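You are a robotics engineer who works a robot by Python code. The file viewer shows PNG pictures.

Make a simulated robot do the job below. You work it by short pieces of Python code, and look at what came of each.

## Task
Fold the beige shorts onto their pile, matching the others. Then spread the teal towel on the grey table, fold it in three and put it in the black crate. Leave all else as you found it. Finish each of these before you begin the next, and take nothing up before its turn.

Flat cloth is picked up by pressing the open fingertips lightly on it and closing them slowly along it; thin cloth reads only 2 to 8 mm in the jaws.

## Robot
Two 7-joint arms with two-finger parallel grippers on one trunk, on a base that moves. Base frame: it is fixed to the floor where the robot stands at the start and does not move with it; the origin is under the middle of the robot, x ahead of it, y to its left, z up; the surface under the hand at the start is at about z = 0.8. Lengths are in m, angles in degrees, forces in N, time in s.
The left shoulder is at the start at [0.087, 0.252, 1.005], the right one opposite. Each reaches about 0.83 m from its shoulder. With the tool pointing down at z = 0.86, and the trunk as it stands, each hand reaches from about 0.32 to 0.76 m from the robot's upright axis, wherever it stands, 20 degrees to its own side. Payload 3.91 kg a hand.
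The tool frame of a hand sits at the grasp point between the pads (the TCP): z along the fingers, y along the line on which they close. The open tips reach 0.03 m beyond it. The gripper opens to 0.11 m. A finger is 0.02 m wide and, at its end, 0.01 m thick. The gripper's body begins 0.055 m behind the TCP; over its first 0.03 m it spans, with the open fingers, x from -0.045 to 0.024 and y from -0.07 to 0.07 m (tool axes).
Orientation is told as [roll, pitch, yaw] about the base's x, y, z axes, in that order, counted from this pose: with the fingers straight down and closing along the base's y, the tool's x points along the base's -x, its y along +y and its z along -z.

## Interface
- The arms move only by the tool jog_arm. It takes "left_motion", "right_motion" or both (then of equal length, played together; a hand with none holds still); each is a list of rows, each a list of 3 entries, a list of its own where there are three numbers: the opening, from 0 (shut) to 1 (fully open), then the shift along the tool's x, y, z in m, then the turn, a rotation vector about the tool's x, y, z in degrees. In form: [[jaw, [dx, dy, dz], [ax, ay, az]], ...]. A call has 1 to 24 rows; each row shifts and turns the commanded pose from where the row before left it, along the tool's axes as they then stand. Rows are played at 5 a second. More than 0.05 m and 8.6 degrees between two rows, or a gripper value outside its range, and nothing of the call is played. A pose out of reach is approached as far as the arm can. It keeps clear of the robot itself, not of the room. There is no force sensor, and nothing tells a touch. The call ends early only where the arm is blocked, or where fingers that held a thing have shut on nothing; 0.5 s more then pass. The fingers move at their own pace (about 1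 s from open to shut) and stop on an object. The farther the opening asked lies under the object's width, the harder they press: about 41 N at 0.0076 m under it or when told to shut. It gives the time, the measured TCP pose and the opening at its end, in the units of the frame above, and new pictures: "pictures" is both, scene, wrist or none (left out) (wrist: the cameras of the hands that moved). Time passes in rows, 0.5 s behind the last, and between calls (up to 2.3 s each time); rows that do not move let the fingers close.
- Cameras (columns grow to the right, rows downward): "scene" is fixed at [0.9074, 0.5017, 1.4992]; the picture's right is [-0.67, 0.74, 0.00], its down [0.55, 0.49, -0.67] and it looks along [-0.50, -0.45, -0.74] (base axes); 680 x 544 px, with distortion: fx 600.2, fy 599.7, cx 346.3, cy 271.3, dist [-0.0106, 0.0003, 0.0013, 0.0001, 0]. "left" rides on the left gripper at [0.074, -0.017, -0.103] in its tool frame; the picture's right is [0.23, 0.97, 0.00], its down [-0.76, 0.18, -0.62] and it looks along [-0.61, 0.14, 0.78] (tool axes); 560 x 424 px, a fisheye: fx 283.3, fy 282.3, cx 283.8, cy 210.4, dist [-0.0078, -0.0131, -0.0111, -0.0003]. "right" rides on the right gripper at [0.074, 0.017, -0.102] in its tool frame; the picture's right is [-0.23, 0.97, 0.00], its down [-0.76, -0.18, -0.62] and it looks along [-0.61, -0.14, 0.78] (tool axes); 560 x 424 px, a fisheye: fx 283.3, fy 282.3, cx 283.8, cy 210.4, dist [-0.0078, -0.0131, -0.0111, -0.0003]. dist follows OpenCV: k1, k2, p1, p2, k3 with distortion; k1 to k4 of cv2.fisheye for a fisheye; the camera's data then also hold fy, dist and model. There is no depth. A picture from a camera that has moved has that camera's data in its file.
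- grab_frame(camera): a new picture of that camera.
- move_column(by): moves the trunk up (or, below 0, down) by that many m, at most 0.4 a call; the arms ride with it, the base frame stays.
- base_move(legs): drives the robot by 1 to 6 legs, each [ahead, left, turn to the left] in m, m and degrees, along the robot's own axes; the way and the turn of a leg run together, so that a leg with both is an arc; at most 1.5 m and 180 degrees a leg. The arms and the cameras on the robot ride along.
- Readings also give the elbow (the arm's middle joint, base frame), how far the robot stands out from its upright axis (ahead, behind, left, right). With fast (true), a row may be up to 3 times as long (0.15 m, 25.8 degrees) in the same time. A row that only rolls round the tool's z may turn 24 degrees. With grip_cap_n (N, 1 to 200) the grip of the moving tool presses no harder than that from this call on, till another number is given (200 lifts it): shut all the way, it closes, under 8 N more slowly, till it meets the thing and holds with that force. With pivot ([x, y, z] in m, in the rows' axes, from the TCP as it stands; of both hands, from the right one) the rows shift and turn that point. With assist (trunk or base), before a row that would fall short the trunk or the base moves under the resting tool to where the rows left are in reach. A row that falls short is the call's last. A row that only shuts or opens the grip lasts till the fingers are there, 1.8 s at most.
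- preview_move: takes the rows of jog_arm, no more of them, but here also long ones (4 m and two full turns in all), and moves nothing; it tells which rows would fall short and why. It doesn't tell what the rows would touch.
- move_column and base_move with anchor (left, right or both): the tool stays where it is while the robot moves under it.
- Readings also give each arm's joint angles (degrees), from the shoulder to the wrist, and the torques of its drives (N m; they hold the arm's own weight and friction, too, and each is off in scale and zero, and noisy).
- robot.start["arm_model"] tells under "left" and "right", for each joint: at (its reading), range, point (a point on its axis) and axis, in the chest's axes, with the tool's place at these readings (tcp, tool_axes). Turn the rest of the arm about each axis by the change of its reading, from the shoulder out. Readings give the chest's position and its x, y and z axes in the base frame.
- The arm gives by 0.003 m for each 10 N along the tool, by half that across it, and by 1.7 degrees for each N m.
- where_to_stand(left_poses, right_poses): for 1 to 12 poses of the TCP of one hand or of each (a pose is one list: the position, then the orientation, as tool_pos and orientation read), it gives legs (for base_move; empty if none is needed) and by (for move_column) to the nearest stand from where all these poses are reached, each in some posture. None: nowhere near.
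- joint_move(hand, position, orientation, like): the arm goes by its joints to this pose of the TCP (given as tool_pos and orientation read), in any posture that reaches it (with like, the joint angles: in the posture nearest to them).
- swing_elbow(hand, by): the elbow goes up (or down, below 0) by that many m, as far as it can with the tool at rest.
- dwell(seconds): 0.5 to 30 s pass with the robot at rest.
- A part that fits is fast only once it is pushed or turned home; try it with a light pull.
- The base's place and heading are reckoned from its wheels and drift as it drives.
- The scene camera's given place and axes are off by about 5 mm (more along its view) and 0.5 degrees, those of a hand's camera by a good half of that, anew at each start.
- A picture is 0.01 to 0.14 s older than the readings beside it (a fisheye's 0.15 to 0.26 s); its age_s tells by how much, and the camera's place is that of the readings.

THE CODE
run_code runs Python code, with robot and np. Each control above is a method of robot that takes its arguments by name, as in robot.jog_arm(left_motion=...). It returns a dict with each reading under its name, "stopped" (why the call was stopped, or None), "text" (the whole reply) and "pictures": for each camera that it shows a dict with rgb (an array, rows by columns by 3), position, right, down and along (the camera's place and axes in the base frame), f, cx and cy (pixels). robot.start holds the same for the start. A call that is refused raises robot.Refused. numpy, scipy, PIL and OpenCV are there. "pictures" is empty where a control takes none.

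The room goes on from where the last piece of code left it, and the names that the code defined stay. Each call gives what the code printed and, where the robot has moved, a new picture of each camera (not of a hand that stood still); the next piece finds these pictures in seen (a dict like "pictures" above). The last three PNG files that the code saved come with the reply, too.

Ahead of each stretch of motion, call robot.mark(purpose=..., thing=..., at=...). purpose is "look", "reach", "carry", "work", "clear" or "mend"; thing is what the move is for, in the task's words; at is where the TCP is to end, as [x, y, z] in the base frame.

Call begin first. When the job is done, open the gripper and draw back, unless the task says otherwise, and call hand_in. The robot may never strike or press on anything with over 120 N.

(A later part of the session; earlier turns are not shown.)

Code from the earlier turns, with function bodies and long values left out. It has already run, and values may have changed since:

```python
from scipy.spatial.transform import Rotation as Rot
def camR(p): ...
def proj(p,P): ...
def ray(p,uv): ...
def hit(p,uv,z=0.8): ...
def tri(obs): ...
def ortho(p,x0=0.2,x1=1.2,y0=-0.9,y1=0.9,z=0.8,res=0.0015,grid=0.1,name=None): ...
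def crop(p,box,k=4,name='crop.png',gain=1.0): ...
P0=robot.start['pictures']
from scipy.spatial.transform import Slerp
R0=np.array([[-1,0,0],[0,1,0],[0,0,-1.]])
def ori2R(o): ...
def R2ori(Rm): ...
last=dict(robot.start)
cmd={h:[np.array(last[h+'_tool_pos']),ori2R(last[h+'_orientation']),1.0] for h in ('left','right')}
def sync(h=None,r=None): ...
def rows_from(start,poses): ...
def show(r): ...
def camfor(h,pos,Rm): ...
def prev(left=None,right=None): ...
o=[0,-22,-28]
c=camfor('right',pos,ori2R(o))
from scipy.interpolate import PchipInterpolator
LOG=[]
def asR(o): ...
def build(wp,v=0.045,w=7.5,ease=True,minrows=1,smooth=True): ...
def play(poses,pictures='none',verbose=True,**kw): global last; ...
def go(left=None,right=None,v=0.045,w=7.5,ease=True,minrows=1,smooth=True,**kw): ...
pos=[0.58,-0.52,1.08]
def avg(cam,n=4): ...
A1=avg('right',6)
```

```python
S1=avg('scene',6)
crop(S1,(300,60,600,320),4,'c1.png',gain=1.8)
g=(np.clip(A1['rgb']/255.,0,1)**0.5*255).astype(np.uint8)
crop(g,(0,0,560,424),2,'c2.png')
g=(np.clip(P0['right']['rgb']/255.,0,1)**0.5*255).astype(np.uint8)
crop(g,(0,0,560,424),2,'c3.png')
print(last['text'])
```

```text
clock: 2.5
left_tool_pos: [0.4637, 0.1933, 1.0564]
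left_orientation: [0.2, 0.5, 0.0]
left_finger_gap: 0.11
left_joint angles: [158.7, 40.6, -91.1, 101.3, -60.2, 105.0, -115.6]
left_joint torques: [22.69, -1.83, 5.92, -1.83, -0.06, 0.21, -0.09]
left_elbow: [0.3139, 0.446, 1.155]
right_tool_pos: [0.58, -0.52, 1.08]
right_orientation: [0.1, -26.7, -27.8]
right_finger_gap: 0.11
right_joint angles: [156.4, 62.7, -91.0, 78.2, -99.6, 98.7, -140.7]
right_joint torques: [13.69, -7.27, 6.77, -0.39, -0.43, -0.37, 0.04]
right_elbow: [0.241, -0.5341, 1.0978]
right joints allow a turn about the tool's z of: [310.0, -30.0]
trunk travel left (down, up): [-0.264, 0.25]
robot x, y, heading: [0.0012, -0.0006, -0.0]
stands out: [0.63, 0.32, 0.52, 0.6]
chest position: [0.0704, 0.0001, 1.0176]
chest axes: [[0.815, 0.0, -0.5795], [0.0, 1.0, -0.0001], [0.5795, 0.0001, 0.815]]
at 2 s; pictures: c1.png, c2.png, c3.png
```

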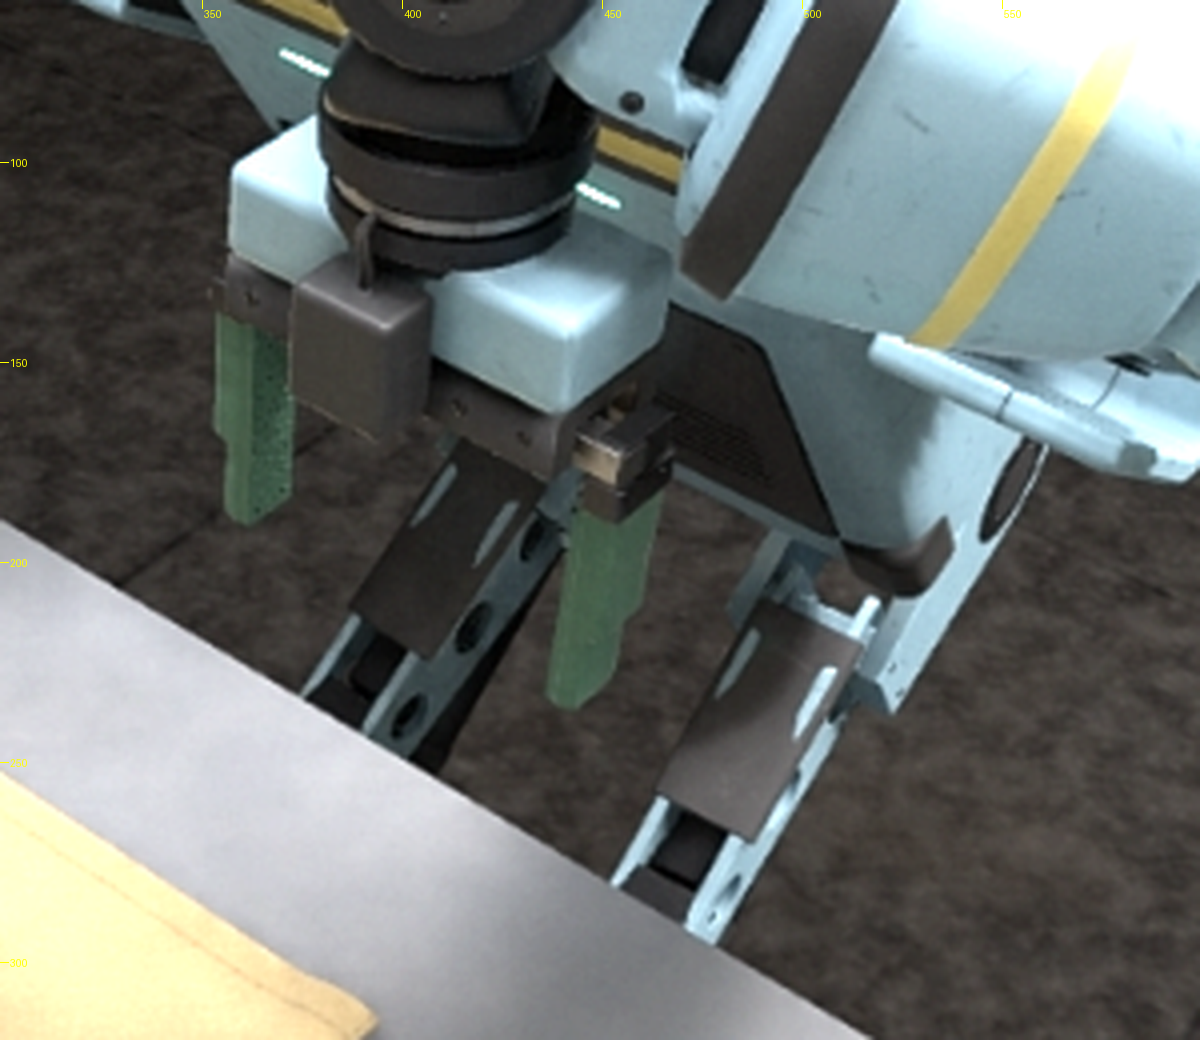

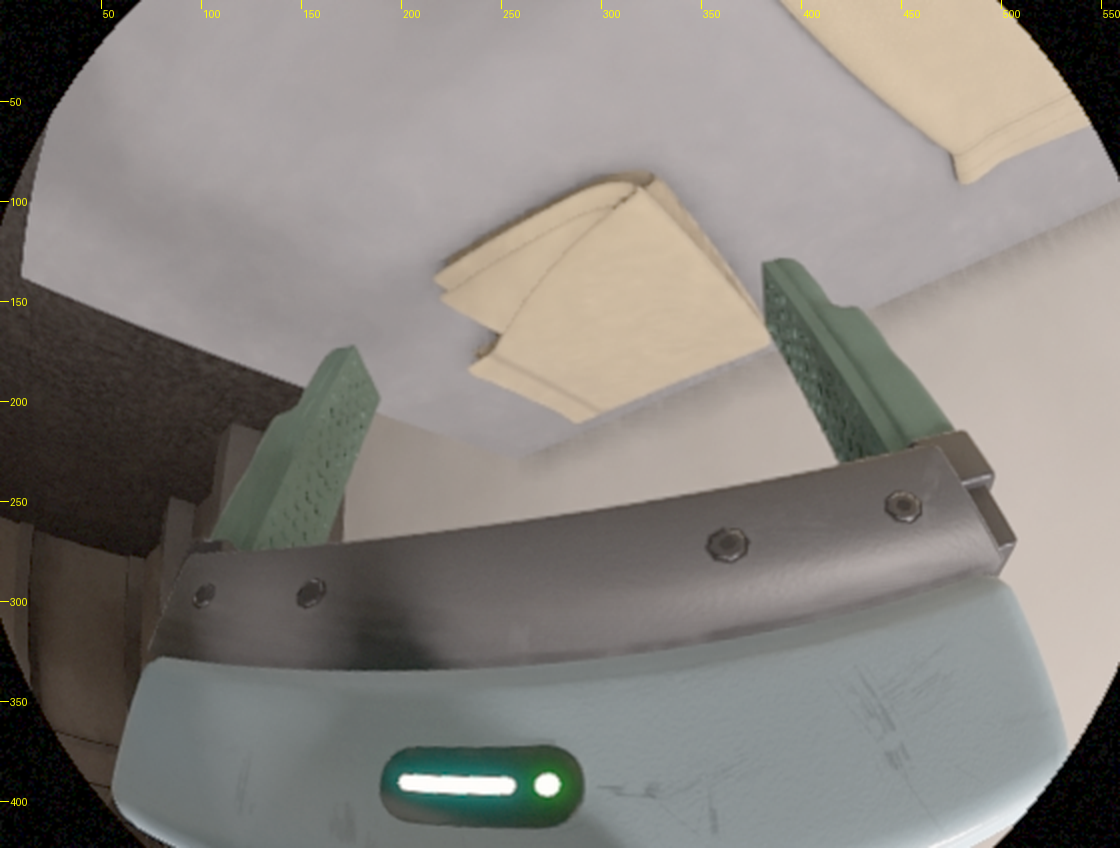

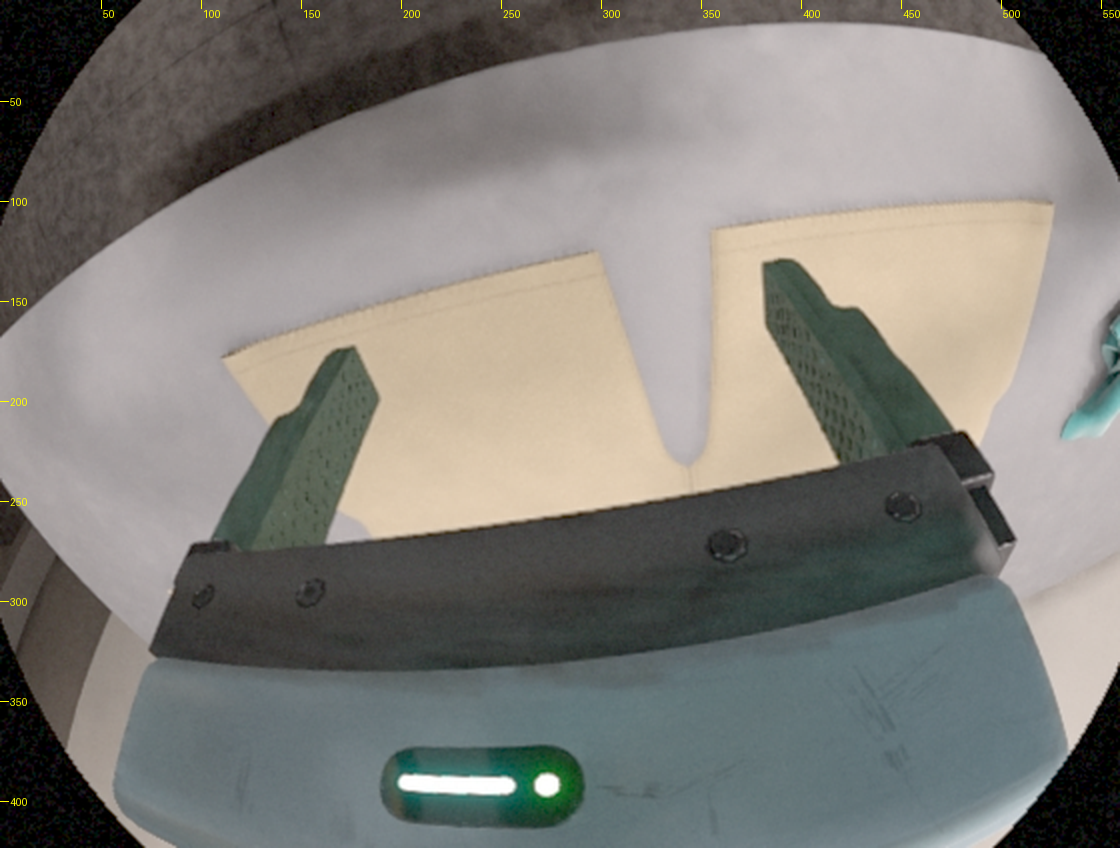

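```python
def mirror(p):
    q=dict(p); M=np.diag([1,-1,1.])
    for k in ('position','right','down','along'): q[k]=M@p[k]
    return q
Sm=mirror(S1)
for a,b in [((464,258),(406,224)),((488,269),(387,211)),((515,220),(414,168)),((449,108),(376,75)),((490,208),(435,180))]:
    print(tri([(S1,a),(Sm,b)]))
def hity(p,uv,y):
    r=ray(p,uv); t=(y-p['position'][1])/r[1]; return p['position']+t*r
for uv,y in [((478,294),0.125),((552,182),0.14),((525,208),0.13),((510,194),0.1),((490,146),0.1),((468,104),0.12)]: print(uv,hity(S1,uv,y).round(3))
for nm,uv in dict(fr=(10,138),back=(262,227)).items(): print(nm,hit(A1,uv))
print(hit(S1,(42,36)))
```

```text
(array([0.04488691, 0.08215042, 0.52899655]), [0.1, 0.2])
(array([0.04197886, 0.14197395, 0.5329657 ]), [0.2, 0.1])
(array([-0.04651957,  0.13680614,  0.6138364 ]), [0.4, 0.3])
(array([0.18946658, 0.07446638, 0.97772788]), [0.0, 0.1])
(array([-0.04535677,  0.07445059,  0.61208863]), [0.4, 0.3])
(478, 294) [0.022 0.125 0.417]
(552, 182) [-0.195  0.14   0.632]
(525, 208) [-0.103  0.13   0.608]
(510, 194) [-0.073  0.1    0.65 ]
(490, 146) [0.072 0.1   0.855]
(468, 104) [0.214 0.12  1.015]
fr [ 0.34104402 -1.01862358  0.8       ]
back [ 1.10604492 -1.00660468  0.8       ]
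[ 0.3489793  -1.00737339  0.8       ]
at 2 s; pictures: none, as the robot has not moved
```

```python
AM=robot.start['arm_model']
def fk(h,q):
    m=AM[h]; Rm=np.eye(3); t=np.zeros(3); pts=[]; axs=[]
    for i in range(7):
        a=np.array(m['axis'][i]); p=np.array(m['point'][i])
        pts.append(Rm@p+t); axs.append(Rm@a)
        Ri=Rot.from_rotvec(a/np.linalg.norm(a)*np.radians(q[i]-m['at'][i])).as_matrix()
        t=Rm@(p-Ri@p)+t; Rm=Rm@Ri
    return Rm@np.array(m['tcp'])+t, Rm@np.array(m['tool_axes']).T, np.array(pts), np.array(axs)
def fkw(h,r):
    C=np.array(r['chest axes']).T; c=np.array(r['chest position'])
    p,Rm,pts,axs=fk(h,r[h+'_joint angles']); return C@p+c, C@Rm, pts@C.T+c, axs@C.T
p,Rm,pts,axs=fkw('right',last); print(p,R2ori(Rm)); print(pts.round(3))
for e in (2,10,20,30):
    q=list(AM['left']['at']); q[3]=e; _,_,pts,_=fk('left',q); print(e,np.linalg.norm(pts[5]-pts[1]))
def Rz(d): return Rot.from_euler('z',d,degrees=True).as_matrix()
def Rx(d): return Rot.from_euler('x',d,degrees=True).as_matrix()
def Ry(d): return Rot.from_euler('y',d,degrees=True).as_matrix()
def rebase(pose,bfrom,bto):
    # pose riding along while the base goes from bfrom to bto
    p,o,j=pose; T=Rz(bto[2]-bfrom[2])
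    return (T@(np.array(p,float)-[bfrom[0],bfrom[1],0])+[bto[0],bto[1],0], T@asR(o), j)
def base(): return list(last['robot x, y, heading'])
def vprev(b,left=None,right=None):
    f=lambda W: None if W is None else [rebase(w,b,base()) for w in W]
    return prev(f(left),f(right))
b0=[0.2,0.0,0]
A=np.array([0.478,0.165,0.83]); B=np.array([0.89,0.04,0.83])
RA=Ry(8)@R0; RB=Ry(-25)@R0
print(vprev(b0,[(A+[0,0,0.1],RA,.5),(A,RA,.5)],[(B+[0,0,0.1],RB,.5),(B,RB,.5)]))
for b1 in ([0.18,-0.55,20],[0.18,-0.5,15],[0.17,-0.45,10],[0.17,-0.40,10]):
  for rl in (30,):
    A2=np.array([0.478,-0.43,0.85]); B2=np.array([0.89,-0.31,0.85])
    RA2=Rx(rl)@RA; RB2=Rx(45)@RB
    print(b1,rl,vprev(b1,[rebase((A+[0,0,0.1],RA,.5),b0,b1),(A2+[0,0.08,0.1],RA,0),(A2,RA2,0)],[rebase((B+[0,0,0.1],RB,.5),b0,b1),(B2+[0,0.03,0.08],RB2,0),(B2,RB2,0)]))
```

```text
[ 0.57994483 -0.52000118  1.08037851] [  0.19183858 -26.76483923 -27.79802479]
[[ 0.087 -0.182  1.006]
 [ 0.087 -0.252  1.006]
 [ 0.126 -0.341  1.03 ]
 [ 0.241 -0.534  1.098]
 [ 0.33  -0.536  1.149]
 [ 0.504 -0.481  1.25 ]
 [ 0.526 -0.492  1.201]]
2 0.6409904564271981
10 0.6428360395281907
20 0.6407462358398728
30 0.6337877775688616
left hand would fall short: row 1, 2 (row 1: the arm would meet the robot's body; short by 0.041 m and 1.0 degrees; the last pose is in reach with the trunk moved by 0.1 m; with assist the robot looks for a place from which the rows are in reach)
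[0.18, -0.55, 20] 30 left hand would fall short: row 1, 2 (row 1: the arm would meet the robot's body; short by 0.041 m and 1.0 degrees; another posture of the arm reaches the last pose; with assist the robot looks for a place from which the rows are in reach)
[0.18, -0.5, 15] 30 left hand would fall short: row 1, 2, 3 (row 1: the arm would meet the robot's body; short by 0.041 m and 1.0 degrees; another posture of the arm reaches the last pose; with assist the robot looks for a place from which the rows are in reach)
[0.17, -0.45, 10] 30 left hand would fall short: row 1, 2, 3 (row 1: the arm would meet the robot's body; short by 0.041 m and 1.0 degrees; another posture of the arm reaches the last pose; with assist the robot looks for a place from which the rows are in reach)
[0.17, -0.4, 10] 30 left hand would fall short: row 1, 2, 3 (row 1: the arm would meet the robot's body; short by 0.041 m and 1.0 degrees; the last pose is in reach with the trunk moved by 0.15 m; with assist the robot looks for a place from which the rows are in reach)
at 2 s; pictures: scene
```

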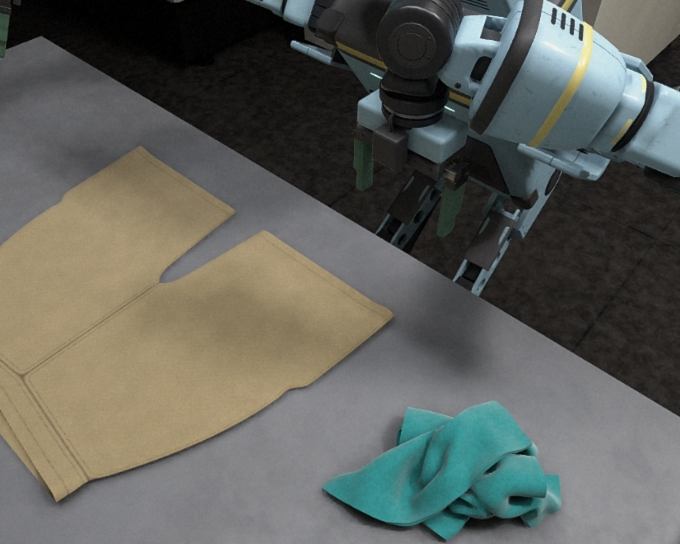

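```python
import re,time
def short(t):
    m=re.search(r'row \d+: ([^;]*); short by ([\d.]+) m and ([\d.]+)',t)
    return 'ok' if 'every row' in t else (m.group(1)[-14:]+' '+m.group(2)+'/'+m.group(3) if m else t)
t0=time.time()
for pit in (0,15,30):
  for z in (0.83,0.98):
    print('pitch',pit,'z',z,[ (y,short(prev(left=[([0.42,y,z],Ry(pit)@R0,.5),([0.2,y,z],Ry(pit)@R0,.5)]))) for y in (0.25,0.15,0.0,-0.1)])
print(time.time()-t0, last['clock'])
```

```text
pitch 0 z 0.83 [(0.25, ' the shoulder) 0.143/0.0'), (0.15, ' the shoulder) 0.122/0.0'), (0.0, "e robot's body 0.066/0.0"), (-0.1, "e robot's body 0.066/0.0")]
pitch 0 z 0.98 [(0.25, ' the shoulder) 0.083/0.0'), (0.15, "e robot's body 0.1/0.0"), (0.0, "e robot's body 0.096/0.0"), (-0.1, "e robot's body 0.096/0.0")]
pitch 15 z 0.83 [(0.25, ' the shoulder) 0.094/0.0'), (0.15, ' the shoulder) 0.073/0.0'), (0.0, "e robot's body 0.048/0.0"), (-0.1, "e robot's body 0.048/0.0")]
pitch 15 z 0.98 [(0.25, ' the shoulder) 0.039/0.0'), (0.15, "e robot's body 0.047/0.0"), (0.0, "e robot's body 0.059/0.0"), (-0.1, "e robot's body 0.047/0.0")]
pitch 30 z 0.83 [(0.25, ' the shoulder) 0.048/0.0'), (0.15, ' the shoulder) 0.027/0.0'), (0.0, "e robot's body 0.021/0.0"), (-0.1, "e robot's body 0.021/0.0")]
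pitch 30 z 0.98 [(0.25, ' the shoulder) 0.007/0.0'), (0.15, "e robot's body 0.028/0.0"), (0.0, "e robot's body 0.028/0.0"), (-0.1, "e robot's body 0.027/0.0")]
2.9131648540496826 2.5
at 2 s; pictures: scene
```

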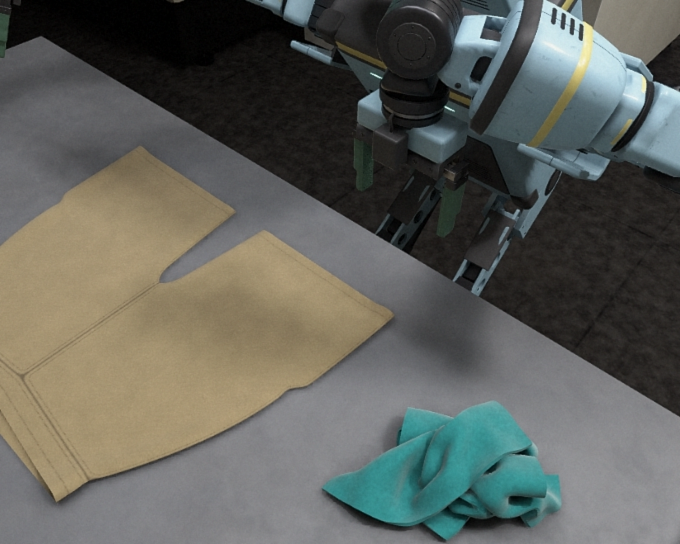

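```python
A=np.array([0.478,0.168,0.83]); B=np.array([0.895,0.042,0.83])
A2=np.array([0.478,-0.43,0.85]); B2=np.array([0.895,-0.305,0.85])
def both(t):
    if 'every row' in t: return 'ok'
    return ' | '.join(f'{a} r{b} {c[-22:]} {d}/{e}' for a,b,c,d,e in re.findall(r'(left|right) hand would fall short:[^(]*\(row (\d+): ([^;]*); short by ([\d.]+) m and ([\d.]+)',t)) or t
for pa,pb in ((10,-25),(10,-35)):
  RA=Ry(pa)@R0; RB=Ry(pb)@R0
  for b0 in ([0.165,0,0],[0.165,-0.05,0],[0.165,-0.1,0],[0.18,-0.1,10],[0.19,-0.15,15],[0.2,-0.2,20],[0.2,-0.25,20]):
    print(pa,pb,b0,both(vprev(b0,[(A+[0,0,0.1],RA,.5),(A,RA,.5)],[(B+[0,0,0.1],RB,.5),(B,RB,.5)])))
RA=Ry(10)@R0; RB=Ry(-30)@R0
b0=[0.165,-0.05,0]
for b1 in ([0.18,-0.55,20],[0.18,-0.5,20],[0.18,-0.45,20],[0.17,-0.5,15],[0.17,-0.45,10],[0.17,-0.40,10],[0.17,-0.35,10],[0.17,-0.4,0],[0.17,-0.35,0]):
  for rl in (20,40):
    RA2=Rx(rl)@RA; RB2=Rx(45)@RB
    print(b1,rl,both(vprev(b1,[rebase((A+[0,0,0.1],RA,.5),b0,b1),(A2+[0,0.08,0.1],RA,0),(A2,RA2,0)],[rebase((B+[0,0,0.1],RB,.5),b0,b1),(B2+[0,0.03,0.08],RB2,0),(B2,RB2,0)])))
```

```text
10 -25 [0.165, 0, 0] left r1  meet the robot's body 0.004/0.0 | right r1  meet the robot's body 0.019/1.0
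10 -25 [0.165, -0.05, 0] right r1  meet the robot's body 0.066/3.0
10 -25 [0.165, -0.1, 0] right r1  meet the robot's body 0.112/5.0
10 -25 [0.18, -0.1, 10] right r1  meet the robot's body 0.008/0.0
10 -25 [0.19, -0.15, 15] right r1  meet the robot's body 0.007/0.0
10 -25 [0.2, -0.2, 20] right r1  meet the robot's body 0.01/0.0
10 -25 [0.2, -0.25, 20] right r1  meet the robot's body 0.068/1.0
10 -35 [0.165, 0, 0] left r1  meet the robot's body 0.004/0.0
10 -35 [0.165, -0.05, 0] right r1  meet the robot's body 0.034/2.0
10 -35 [0.165, -0.1, 0] right r1  meet the robot's body 0.085/3.0
10 -35 [0.18, -0.1, 10] ok
10 -35 [0.19, -0.15, 15] ok
10 -35 [0.2, -0.2, 20] ok
10 -35 [0.2, -0.25, 20] right r1  meet the robot's body 0.045/1.0
[0.18, -0.55, 20] 20 right r1  meet the robot's body 0.05/2.0
[0.18, -0.55, 20] 40 right r1  meet the robot's body 0.05/2.0
[0.18, -0.5, 20] 20 right r1  meet the robot's body 0.05/2.0
[0.18, -0.5, 20] 40 left r3  meet the robot's body 0.026/8.0 | right r1  meet the robot's body 0.05/2.0
[0.18, -0.45, 20] 20 left r2  meet the robot's body 0.19/16.0 | right r1  meet the robot's body 0.05/2.0
[0.18, -0.45, 20] 40 left r2  meet the robot's body 0.19/16.0 | right r1  meet the robot's body 0.05/2.0
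[0.17, -0.5, 15] 20 right r1  meet the robot's body 0.05/2.0
[0.17, -0.5, 15] 40 left r3  meet the robot's body 0.015/5.0 | right r1  meet the robot's body 0.05/2.0
[0.17, -0.45, 10] 20 left r3  meet the robot's body 0.103/16.0 | right r1  meet the robot's body 0.05/2.0
[0.17, -0.45, 10] 40 left r3  meet the robot's body 0.106/33.0 | right r1  meet the robot's body 0.05/2.0
[0.17, -0.4, 10] 20 left r2  meet the robot's body 0.189/8.0 | right r1  meet the robot's body 0.05/2.0
[0.17, -0.4, 10] 40 left r2  meet the robot's body 0.189/8.0 | right r1  meet the robot's body 0.05/2.0
[0.17, -0.35, 10] 20 left r2  meet the robot's body 0.243/9.0 | right r1  meet the robot's body 0.05/2.0
[0.17, -0.35, 10] 40 left r2  meet the robot's body 0.243/9.0 | right r1  meet the robot's body 0.05/2.0
[0.17, -0.4, 0] 20 left r2  meet the robot's body 0.136/0.0 | right r1  meet the robot's body 0.05/2.0
[0.17, -0.4, 0] 40 left r2  meet the robot's body 0.136/0.0 | right r1  meet the robot's body 0.05/2.0
[0.17, -0.35, 0] 20 left r2  meet the robot's body 0.187/0.0 | right r1  meet the robot's body 0.05/2.0
[0.17, -0.35, 0] 40 left r2  meet the robot's body 0.187/0.0 | right r1  meet the robot's body 0.05/2.0
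at 2 s; pictures: scene
```

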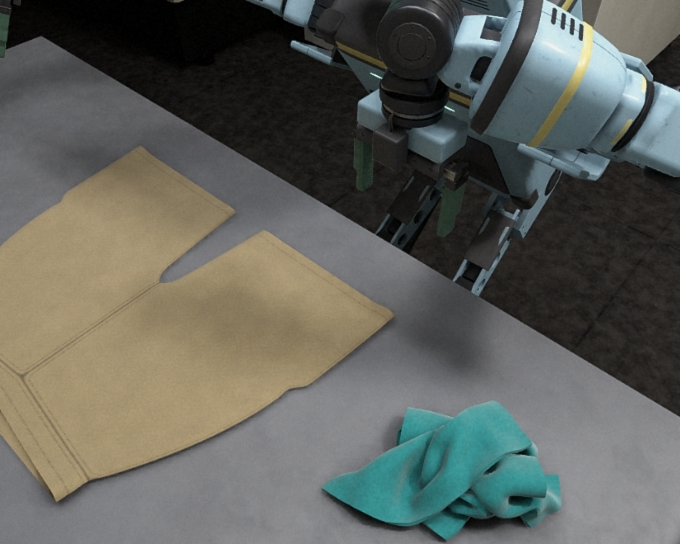

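```python
def P6(p,Rm): return [float(x) for x in p]+[float(x) for x in R2ori(Rm)]
RA=Ry(10)@R0; RB=Ry(-30)@R0
print(robot.where_to_stand(left_poses=[P6(A,RA),P6(A2,Rx(25)@RA)],right_poses=[P6(B,RB),P6(B2,Rx(45)@RB)])['text'])
print(robot.where_to_stand(left_poses=[P6(A,RA)],right_poses=[P6(B,RB)])['text'])
print(robot.where_to_stand(left_poses=[P6(A2,Rx(25)@RA)],right_poses=[P6(B2,Rx(45)@RB)])['text'])
yc=-0.127
for b0 in ([0.17,-0.07,10],[0.18,-0.07,10],[0.17,-0.03,5]):
 for b1 in ([0.185,-0.56,25],[0.19,-0.60,30]):
  Am=np.array([0.478,yc+0.2,0.99]); Bm=np.array([0.895,yc+0.125,0.915])
  l=[(A+[0,0,0.08],RA,.5),(A,RA,.5),(Am,Rx(10)@RA,0)]; r_=[(B+[0,0,0.08],RB,.5),(B,RB,.5),(Bm,Rx(15)@RB,0)]
  l=[rebase(w,b0,b1) for w in l]; r_=[rebase(w,b0,b1) for w in r_]
  print(b0,b1,l[-1][0].round(3),r_[-1][0].round(3),both(vprev(b1,l+[(A2,Rx(35)@RA,0)],r_+[(B2,Rx(45)@RB,0)])))
# pile lay-down
for tl,tr in ((0,0),(25,0),(30,20)):
  for b2 in ([0.22,-0.5,-20],[0.22,-0.55,-20],[0.21,-0.45,-30],[0.2,-0.4,-40],[0.24,-0.6,-10]):
    def Rf(t,rl): return Rx(rl)@Ry(-t)@Rz(-90)@R0
    l=[([0.99,-0.82,1.13],Rf(tl,-30),0),([0.99,-0.70,1.0],Rf(tl,-45),0),([0.99,-0.57,0.87],Rf(tl,-55),0)]
    r_=[([0.77,-0.82,1.13],Rf(tr,-30),0),([0.77,-0.70,1.0],Rf(tr,-45),0),([0.77,-0.57,0.87],Rf(tr,-55),0)]
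    print(tl,tr,b2,both(vprev(b2,l,r_)))
```

```text
legs: None
by: None
legs: [[0.225, 0.15, 0.0]]
by: 0.0
legs: [[0.225, -0.375, 0.0]]
by: 0.0
[0.17, -0.07, 10] [0.185, -0.56, 25] [ 0.445 -0.342  0.99 ] [ 0.868 -0.307  0.915] left r4  meet the robot's body 0.112/20.0
[0.17, -0.07, 10] [0.19, -0.6, 30] [ 0.431 -0.36   0.99 ] [ 0.848 -0.288  0.915] left r4  meet the robot's body 0.106/21.0
[0.18, -0.07, 10] [0.185, -0.56, 25] [ 0.436 -0.345  0.99 ] [ 0.858 -0.309  0.915] left r4  meet the robot's body 0.122/21.0
[0.18, -0.07, 10] [0.19, -0.6, 30] [ 0.421 -0.364  0.99 ] [ 0.839 -0.292  0.915] left r4  meet the robot's body 0.114/22.0
[0.17, -0.03, 5] [0.185, -0.56, 25] [ 0.439 -0.358  0.99 ] [ 0.857 -0.286  0.915] left r4  meet the robot's body 0.116/23.0
[0.17, -0.03, 5] [0.19, -0.6, 30] [ 0.426 -0.376  0.99 ] [ 0.835 -0.268  0.915] left r4  meet the robot's body 0.111/25.0
0 0 [0.22, -0.5, -20] left r1 (1 is at the shoulder) 0.22/38.0 | right r2 uld meet the other arm 0.108/10.0
0 0 [0.22, -0.55, -20] left r1 (1 is at the shoulder) 0.196/36.0 | right r2  meet the robot's body 0.155/13.0
0 0 [0.21, -0.45, -30] left r1 (1 is at the shoulder) 0.211/34.0 | right r1  meet the robot's body 0.057/4.0
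0 0 [0.2, -0.4, -40] left r1 (1 is at the shoulder) 0.209/29.0 | right r1 the arm is stretched 0.133/5.0
0 0 [0.24, -0.6, -10] left r1 (1 is at the shoulder) 0.204/41.0 | right r1 (1 is at the shoulder) 0.01/1.0
25 0 [0.22, -0.5, -20] left r1 (1 is at the shoulder) 0.188/31.0 | right r2 uld meet the other arm 0.137/11.0
25 0 [0.22, -0.55, -20] left r1 (1 is at the shoulder) 0.166/30.0 | right r2 uld meet the other arm 0.165/14.0
25 0 [0.21, -0.45, -30] left r1 (1 is at the shoulder) 0.181/28.0 | right r1  meet the robot's body 0.057/4.0
25 0 [0.2, -0.4, -40] left r1 (1 is at the shoulder) 0.181/25.0 | right r1 the arm is stretched 0.133/5.0
25 0 [0.24, -0.6, -10] left r1 (1 is at the shoulder) 0.171/32.0 | right r1 (1 is at the shoulder) 0.01/1.0
30 20 [0.22, -0.5, -20] left r1 (1 is at the shoulder) 0.18/29.0 | right r3  meet the robot's body 0.142/8.0
30 20 [0.22, -0.55, -20] left r1 (1 is at the shoulder) 0.157/28.0 | right r2  meet the robot's body 0.014/1.0
30 20 [0.21, -0.45, -30] left r1 (1 is at the shoulder) 0.173/27.0 | right r2  meet the robot's body 0.029/2.0
30 20 [0.2, -0.4, -40] left r1 (1 is at the shoulder) 0.172/23.0 | right r1  meet the robot's body 0.057/2.0
30 20 [0.24, -0.6, -10] left r1 (1 is at the shoulder) 0.162/31.0 | right r3  meet the robot's body 0.149/9.0
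at 2 s; pictures: scene
```

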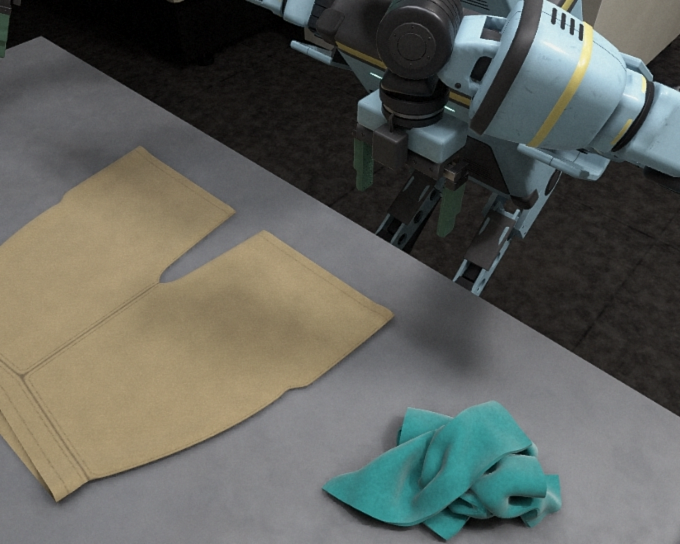

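```python
for tl,tr in ((0,0),(20,0),(20,20),(35,20),(35,35)):
  for rls in ((-30,-45,-55),(0,-20,-40)):
    l=[([0.99,-0.82,1.13],Rf(tl,rls[0]),0),([0.99,-0.70,1.0],Rf(tl,rls[1]),0),([0.99,-0.57,0.87],Rf(tl,rls[2]),0)]
    r_=[([0.77,-0.82,1.13],Rf(tr,rls[0]),0),([0.77,-0.70,1.0],Rf(tr,rls[1]),0),([0.77,-0.57,0.87],Rf(tr,rls[2]),0)]
    print(tl,tr,rls,robot.where_to_stand(left_poses=[P6(p,o) for p,o,j in l],right_poses=[P6(p,o) for p,o,j in r_])['text'].replace('\n',' '))
for z in (0.83,):
  for x in (0.72,0.74,0.76,0.78,0.8,0.85):
    print(x,prev(left=[([x,0.25,z],R0,1)]))
```

```text
0 0 (-30, -45, -55) legs: None by: None
0 0 (0, -20, -40) legs: None by: None
20 0 (-30, -45, -55) legs: None by: None
20 0 (0, -20, -40) legs: None by: None
20 20 (-30, -45, -55) legs: None by: None
20 20 (0, -20, -40) legs: None by: None
35 20 (-30, -45, -55) legs: None by: None
35 20 (0, -20, -40) legs: None by: None
35 35 (-30, -45, -55) legs: None by: None
35 35 (0, -20, -40) legs: None by: None
0.72 every row is in reach
0.74 left hand would fall short: row 1 (row 1: joint 7 at its end (1 is at the shoulder); short by 0.014 m and 0.0 degrees; the last pose is in reach with the trunk moved by -0.1 m; with assist the robot looks for a place from which the rows are in reach)
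0.76 left hand would fall short: row 1 (row 1: joint 7 at its end (1 is at the shoulder); short by 0.039 m and 0.0 degrees; no clear posture reaches the last pose from here; it does with the base 0.1 m ahead and 0.0 to the left; it does with the tool turned by [0.0, -30.0, 0.0] degrees about the base axes; with assist the robot looks for a place from which the rows are in reach)
0.78 left hand would fall short: row 1 (row 1: joint 7 at its end (1 is at the shoulder); short by 0.065 m and 0.0 degrees; no clear posture reaches the last pose from here; it does with the base 0.1 m ahead and 0.0 to the left; it does with the tool turned by [0.0, -30.0, 0.0] degrees about the base axes; with assist the robot looks for a place from which the rows are in reach)
0.8 left hand would fall short: row 1 (row 1: joint 7 at its end (1 is at the shoulder); short by 0.09 m and 0.0 degrees; no clear posture reaches the last pose from here; it does with the base 0.1 m ahead and 0.0 to the left and the trunk moved by -0.15; with assist the robot looks for a place from which the rows are in reach)
0.85 left hand would fall short: row 1 (row 1: joint 7 at its end (1 is at the shoulder); short by 0.148 m and 0.0 degrees; no clear posture reaches the last pose from here; it does with the base 0.2 m ahead and 0.0 to the left; with assist the robot looks for a place from which the rows are in reach)
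at 2 s; pictures: scene
```

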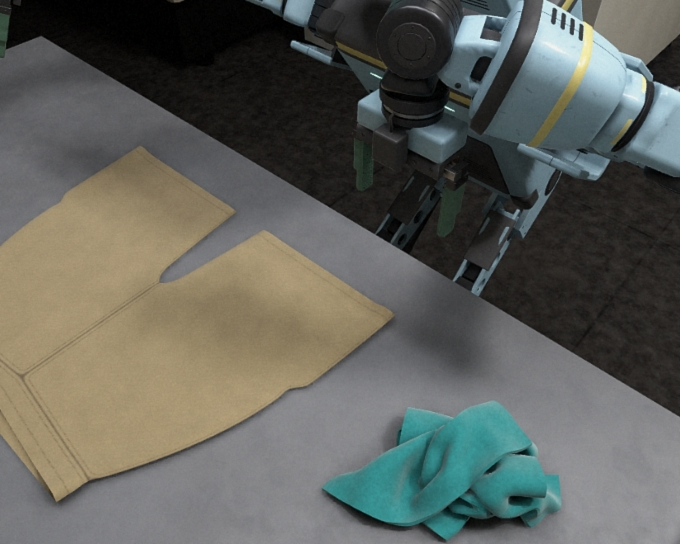

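```python
def vstand(b,l,r_):
    f=lambda W:[P6(*rebase(w,b,base())[:2]) for w in W]
    kw={}
    if l: kw['left_poses']=f(l)
    if r_: kw['right_poses']=f(r_)
    r=robot.where_to_stand(**kw)
    if r['legs'] is None: return None
    x,y,h=b
    for a,lf,t in r['legs']:
        d=Rz(h)@[a,lf,0]; x+=d[0]; y+=d[1]; h+=t
    return round(x,3),round(y,3),h,r['by']
def Rf(t,rl,yaw=0): return Rx(rl)@Ry(-t)@Rz(yaw)@R0
for tl,tr in ((20,20),(35,20),(35,35),(45,45)):
  for rls in ((-30,-40,-45),(0,-15,-30)):
    l=[([0.99,-0.82,1.12],Rf(tl,rls[0]),0),([0.99,-0.70,1.0],Rf(tl,rls[1]),0),([0.99,-0.57,0.87],Rf(tl,rls[2]),0)]
    r_=[([0.77,-0.82,1.12],Rf(tr,rls[0],180),0),([0.77,-0.70,1.0],Rf(tr,rls[1],180),0),([0.77,-0.57,0.87],Rf(tr,rls[2],180),0)]
    print(tl,tr,rls,[vstand(b,l,r_) for b in ([0.2,-0.55,-20],[0.2,-0.7,0])])
```

```text
20 20 (-30, -40, -45) [(np.float64(0.514), np.float64(-0.345), -50.0, 0.2), None]
20 20 (0, -15, -30) [(np.float64(0.463), np.float64(-0.486), -35.0, 0.2), None]
35 20 (-30, -40, -45) [(np.float64(0.514), np.float64(-0.345), -50.0, 0.2), None]
35 20 (0, -15, -30) [(np.float64(0.437), np.float64(-0.556), -20.0, 0.2), None]
35 35 (-30, -40, -45) [(np.float64(0.463), np.float64(-0.486), -35.0, 0.2), (np.float64(0.425), np.float64(-0.475), -30.0, 0.2)]
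35 35 (0, -15, -30) [(np.float64(0.463), np.float64(-0.486), -35.0, 0.2), None]
45 45 (-30, -40, -45) [(np.float64(0.437), np.float64(-0.556), -20.0, 0.2), (np.float64(0.425), np.float64(-0.475), -30.0, 0.2)]
45 45 (0, -15, -30) [(np.float64(0.463), np.float64(-0.486), -50.0, 0.2), (np.float64(0.425), np.float64(-0.55), -30.0, 0.2)]
at 2 s; pictures: scene
```

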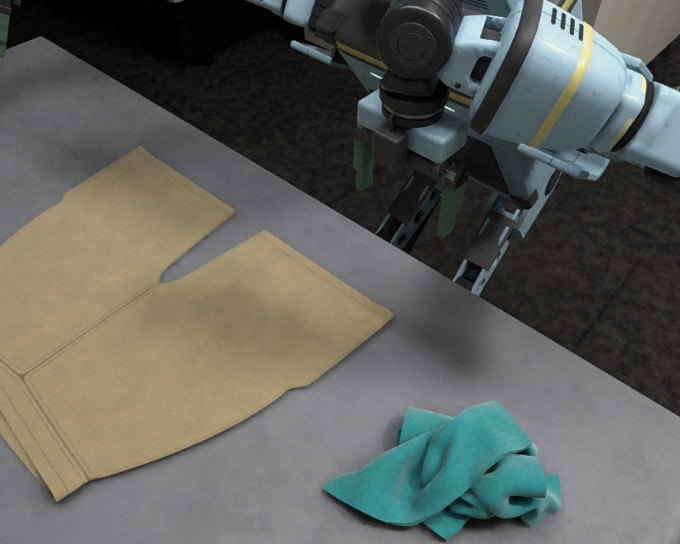

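```python
print('X: hands along x')
def xprev(b,yz,rl,rr,tl=40,tr=30):
    y,z=yz
    pre_l=[([0.55,0.2,1.0],Rz(20)@R0,0)]; pre_r=[([0.55,-0.25,1.0],Rz(-90)@R0,0)]
    l=[rebase(([0.985,y,z],Rf(tl,rl),0),b,base())]; r_=[rebase(([0.775,y,z],Rf(tr,rr,180),0),b,base())]
    return both(prev(pre_l+l,pre_r+r_))
for h in (-15,-30):
  for by in (-0.65,-0.55,-0.45):
    b=[0.23,by,h]; print(b,'top',xprev(b,(-0.82,1.11),-55,-20))
  for by in (-0.5,-0.4,-0.3):
    b=[0.23,by,h]; print(b,'end',xprev(b,(-0.57,0.87),-35,-10))
print('W: side by side')
for b in ([0.2,-0.52,0],[0.15,-0.52,0]):
  for t in (60,80):
    Rt=lambda t,yaw: Ry(-t)@Rz(yaw)@R0
    l=[([0.55,0.2,1.0],Rt(0,60),0)]+[rebase(w,b,base()) for w in [([1.03,-0.31,1.04],Rt(t,90),0),([0.85,-0.31,0.85],Rt(45,90),0)]]
    r_=[([0.55,-0.25,1.0],Rt(0,-60),0)]+[rebase(w,b,base()) for w in [([1.03,-0.74,1.16],Rt(t,-90),0),([0.73,-0.74,0.87],Rt(45,-90),0)]]
    print(b,t,both(prev(l,r_)))
```

```text
X: hands along x
[0.23, -0.65, -15] top ok
[0.23, -0.55, -15] top ok
[0.23, -0.45, -15] top left r2  meet the robot's body 0.12/17.0
[0.23, -0.5, -15] end ok
[0.23, -0.4, -15] end ok
[0.23, -0.3, -15] end ok
[0.23, -0.65, -30] top ok
[0.23, -0.55, -30] top ok
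[0.23, -0.45, -30] top ok
[0.23, -0.5, -30] end right r2  meet the robot's body 0.047/6.0
[0.23, -0.4, -30] end ok
[0.23, -0.3, -30] end ok
W: side by side
[0.2, -0.52, 0] 60 ok
[0.2, -0.52, 0] 80 ok
[0.15, -0.52, 0] 60 right r2 the arm is stretched 0.063/11.0
[0.15, -0.52, 0] 80 ok
at 2 s; pictures: scene
```

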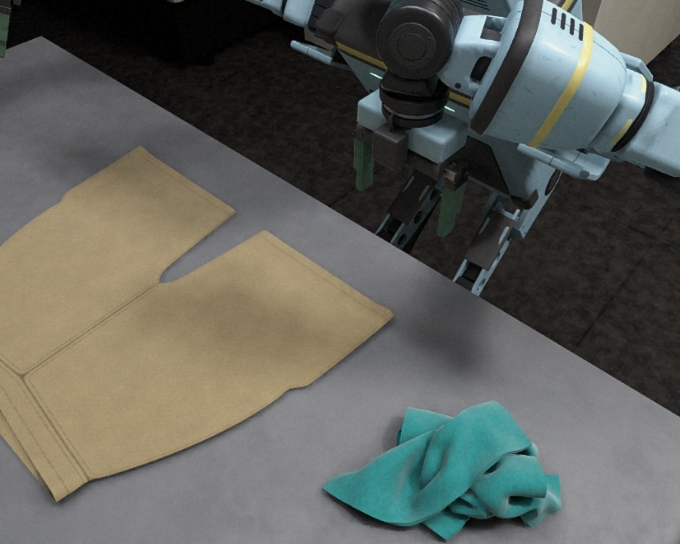

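```python
RA=Ry(10)@R0; RB=Ry(-28)@R0
A=np.array([0.48,0.155,0.83]); B=np.array([0.89,0.035,0.83])
A2=np.array([0.48,-0.42,0.845]); B2=np.array([0.89,-0.295,0.845])
for b0 in ([0.17,-0.06,10],[0.16,-0.04,8]):
 for b1 in ([0.175,-0.55,20],[0.175,-0.53,20],[0.18,-0.58,25]):
  for rl in (10,20):
    Am=np.array([0.48,yc+0.2,0.98]); Bm=np.array([0.89,yc+0.125,0.91])
    l=[(A+[0,0,0.06],RA,.5),(A,RA,.5),(Am,Rx(5)@RA,0)]; r_=[(B+[0,0,0.06],RB,.5),(B,RB,.5),(Bm,Rx(15)@RB,0)]
    l=[rebase(w,b0,b1) for w in l]; r_=[rebase(w,b0,b1) for w in r_]
    dy=b1[2]-b0[2]
    print(b0,b1,rl,l[-1][0].round(3),r_[-1][0].round(3),both(vprev(b1,l+[(A2,Rx(rl)@RA,0),(A2+[0,-0.03,0.06],Rx(rl)@RA,0)],r_+[(B2,Rx(40)@RB,0),(B2+[0,-0.04,0.06],Rx(40)@RB,0)])))
```

```text
[0.17, -0.06, 10] [0.175, -0.55, 20] 10 [ 0.457 -0.365  0.98 ] [ 0.874 -0.368  0.91 ] ok
[0.17, -0.06, 10] [0.175, -0.55, 20] 20 [ 0.457 -0.365  0.98 ] [ 0.874 -0.368  0.91 ] ok
[0.17, -0.06, 10] [0.175, -0.53, 20] 10 [ 0.457 -0.345  0.98 ] [ 0.874 -0.348  0.91 ] ok
[0.17, -0.06, 10] [0.175, -0.53, 20] 20 [ 0.457 -0.345  0.98 ] [ 0.874 -0.348  0.91 ] ok
[0.17, -0.06, 10] [0.18, -0.58, 25] 10 [ 0.445 -0.371  0.98 ] [ 0.86  -0.338  0.91 ] ok
[0.17, -0.06, 10] [0.18, -0.58, 25] 20 [ 0.445 -0.371  0.98 ] [ 0.86  -0.338  0.91 ] ok
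[0.16, -0.04, 8] [0.175, -0.55, 20] 10 [ 0.465 -0.373  0.98 ] [ 0.881 -0.361  0.91 ] ok
[0.16, -0.04, 8] [0.175, -0.55, 20] 20 [ 0.465 -0.373  0.98 ] [ 0.881 -0.361  0.91 ] ok
[0.16, -0.04, 8] [0.175, -0.53, 20] 10 [ 0.465 -0.353  0.98 ] [ 0.881 -0.341  0.91 ] ok
[0.16, -0.04, 8] [0.175, -0.53, 20] 20 [ 0.465 -0.353  0.98 ] [ 0.881 -0.341  0.91 ] ok
[0.16, -0.04, 8] [0.18, -0.58, 25] 10 [ 0.453 -0.378  0.98 ] [ 0.867 -0.33   0.91 ] ok
[0.16, -0.04, 8] [0.18, -0.58, 25] 20 [ 0.453 -0.378  0.98 ] [ 0.867 -0.33   0.91 ] ok
at 2 s; pictures: scene
```

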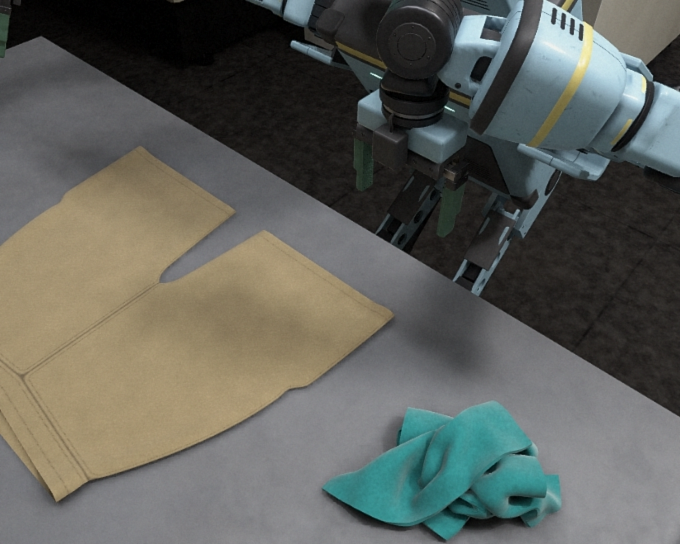

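```python
def rel(p,b): return Rz(-b[2])@(np.array(p,float)-[b[0],b[1],0])
RB=Ry(-32)@R0
for b0 in ([0.165,-0.075,10],[0.165,-0.095,10]):
 for b1 in ([0.17,-0.47,20],[0.175,-0.51,25],[0.175,-0.54,25],[0.185,-0.56,30],[0.185,-0.59,30]):
  for rl in (10,):
    # split each hand's own travel evenly before and after the ride
    def mid(P,P2,z):
        best=None
        for off in np.arange(0.05,0.3,0.002):
            m=np.array([P[0]+0.01,yc+off,z]); e=rebase((m,R0,0),b0,b1)[0]
            if best is None or abs((e[1]-yc)+off)<best[0]: best=(abs((e[1]-yc)+off),m,e)
        return best[1]
    Am=mid(A,A2,0.98); Bm=mid(B,B2,0.91)
    l=[(A+[0,0,0.06],RA,.5),(A,RA,.5),(Am,Rx(5)@RA,0)]; r_=[(B+[0,0,0.06],RB,.5),(B,RB,.5),(Bm,Rx(15)@RB,0)]
    l=[rebase(w,b0,b1) for w in l]; r_=[rebase(w,b0,b1) for w in r_]
    print(b0,b1,rl,l[-1][0].round(3),r_[-1][0].round(3),both(vprev(b1,l+[(A2,Rx(rl)@RA,0),(A2+[0,-0.02,0.06],Rx(rl)@RA,0)],r_+[(B2,Rx(40)@RB,0),(B2+[0,-0.04,0.06],Rx(40)@RB,0)])))
```

```text
[0.165, -0.075, 10] [0.17, -0.47, 20] 10 [ 0.47  -0.297  0.98 ] [ 0.88  -0.262  0.91 ] left r5  meet the robot's body 0.014/0.0
[0.165, -0.075, 10] [0.175, -0.51, 25] 10 [ 0.456 -0.304  0.98 ] [ 0.866 -0.25   0.91 ] left r5  meet the robot's body 0.008/0.0
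[0.165, -0.075, 10] [0.175, -0.54, 25] 10 [ 0.453 -0.321  0.98 ] [ 0.863 -0.267  0.91 ] ok
[0.165, -0.075, 10] [0.185, -0.56, 30] 10 [ 0.443 -0.317  0.98 ] [ 0.853 -0.247  0.91 ] ok
[0.165, -0.075, 10] [0.185, -0.59, 30] 10 [ 0.438 -0.334  0.98 ] [ 0.848 -0.262  0.91 ] ok
[0.165, -0.095, 10] [0.17, -0.47, 20] 10 [ 0.468 -0.288  0.98 ] [ 0.878 -0.252  0.91 ] left r5  meet the robot's body 0.014/0.0
[0.165, -0.095, 10] [0.175, -0.51, 25] 10 [ 0.454 -0.295  0.98 ] [ 0.864 -0.241  0.91 ] left r5  meet the robot's body 0.008/0.0
[0.165, -0.095, 10] [0.175, -0.54, 25] 10 [ 0.45  -0.309  0.98 ] [ 0.86  -0.255  0.91 ] ok
[0.165, -0.095, 10] [0.185, -0.56, 30] 10 [ 0.439 -0.308  0.98 ] [ 0.849 -0.235  0.91 ] ok
[0.165, -0.095, 10] [0.185, -0.59, 30] 10 [ 0.434 -0.325  0.98 ] [ 0.844 -0.252  0.91 ] ok
at 2 s; pictures: scene
```

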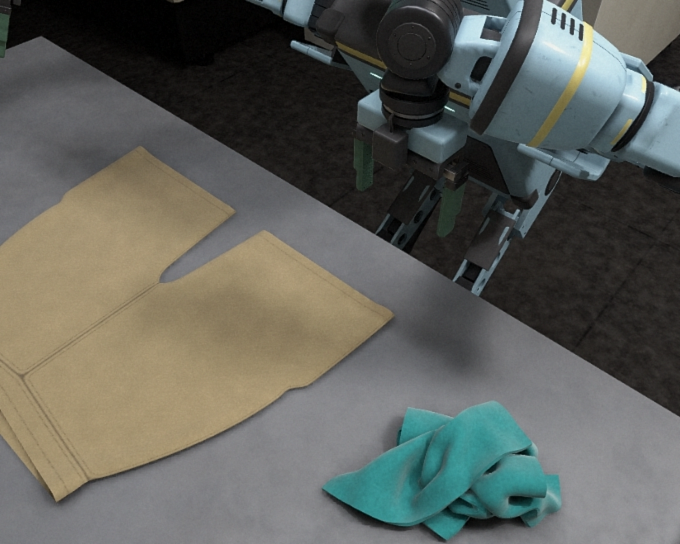

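```python
def leg_to(b):
    c=base(); th=np.radians(b[2]-c[2]); d=(Rz(-c[2])@[b[0]-c[0],b[1]-c[1],0])[:2]
    if abs(th)>1e-4:
        V=np.array([[np.sin(th)/th,-(1-np.cos(th))/th],[(1-np.cos(th))/th,np.sin(th)/th]]); d=np.linalg.solve(V,d)
    return [float(d[0]),float(d[1]),float(b[2]-c[2])]
def drive(b,**kw):
    global last
    t0=last['clock']; lg=leg_to(b); r=robot.base_move(legs=[lg],**kw); last=r; LOG.append(r); sync(); print('leg',np.round(lg,3),'took',r['clock']-t0); show(r)
    if r['stopped']: print(r['text'])
    return r
RA=Ry(12)@R0; RB=Ry(-30)@R0
robot.mark(purpose='reach',thing='beige shorts, left side seam',at=[0.485,0.155,0.88])
r=drive([0.165,-0.085,10])
Ah=np.array([0.485,0.155,0.885]); Bh=np.array([0.885,0.036,0.885])
print(both(prev([(Ah,RA,.4),(Ah-[0,0,.058],RA,.4)],[(Bh,RB,.4),(Bh+[0.008,0,-.058],RB,.4)])))
```

```text
leg [ 0.156 -0.098 10.   ] took 1.9000000000000004
t 4.4 stopped None base [0.162, -0.0832, 9.6] chest [0.2318, -0.0734, 1.0174]
  left [0.5869, 0.1837, 1.0564] [0.2, 0.5, 9.7] gap 0.11 q [158.7, 40.6, -91.1, 101.3, -60.2, 105.0, -115.6] elbow [0.397, 0.4079, 1.1551] tau [22.08, -2.52, 5.49, -1.54, -0.06, 0.2, -0.2]
  right [0.8224, -0.5, 1.0795] [0.0, -27.1, -18.1] gap 0.11 q [156.4, 62.8, -91.0, 78.5, -99.9, 98.6, -140.5] elbow [0.4891, -0.5709, 1.098] tau [13.32, -7.65, 6.96, -1.03, -0.31, -0.31, -0.02]
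ok
at 4 s; pictures: scene, right, left
```

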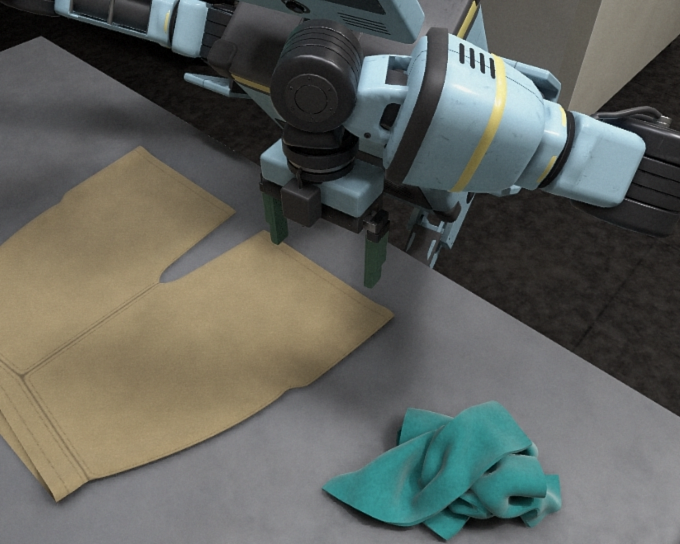

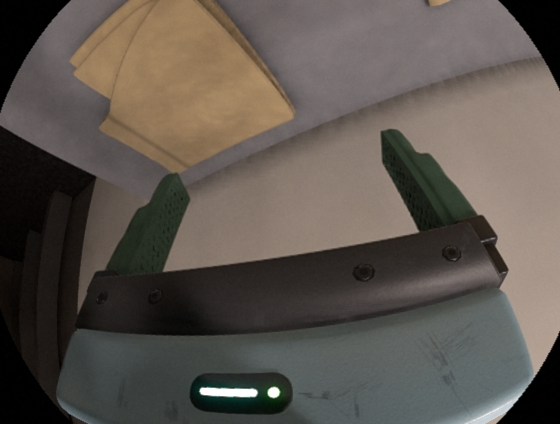

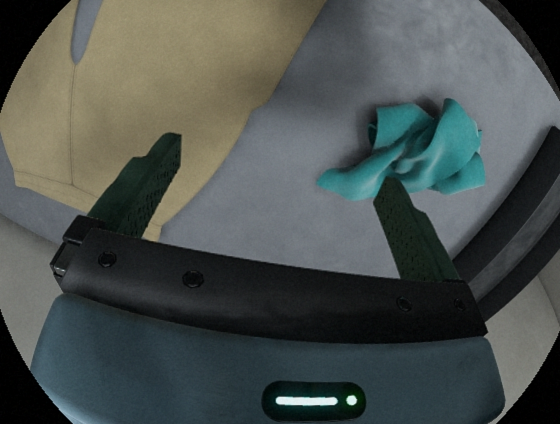

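```python
A2p=avg('right',4); L2=avg('left',4); S2=avg('scene',4)
crop(A2p,(50,0,330,200),4,'c1.png',gain=1.5)
for nm,a,b in [('waist near',(233.5,184),(99,128)),('waist far',(288,211),(181,174)),('fold far',(385,171),(294,117)),('hem up',(219.5,149),(74,74)),('hem low',(216.5,138.5),(70,62))]:
    print(nm,tri([(A1,a),(A2p,b)]))
ortho(A2p,0.55,1.15,-1.1,-0.3,z=0.835,res=0.0008,grid=0.05,name='o1.png');
ortho(L2,0.3,1.15,-0.5,1.0,z=0.8,res=0.0013,grid=0.1,name='o2.png');
```

```text
waist near (array([ 0.83457485, -0.83274222,  0.82467812]), [1.3, 1.7])
waist far (array([ 1.04485572, -0.84969452,  0.81535647]), [2.5, 3.2])
fold far (array([ 1.01018162, -0.564988  ,  0.84600132]), [1.2, 1.7])
hem up (array([ 0.73841364, -0.76208119,  0.82178443]), [1.7, 2.1])
hem low (array([ 0.72073085, -0.7503194 ,  0.81619342]), [0.9, 1.1])
at 4 s; pictures: c1.png, o1.png, o2.png
```

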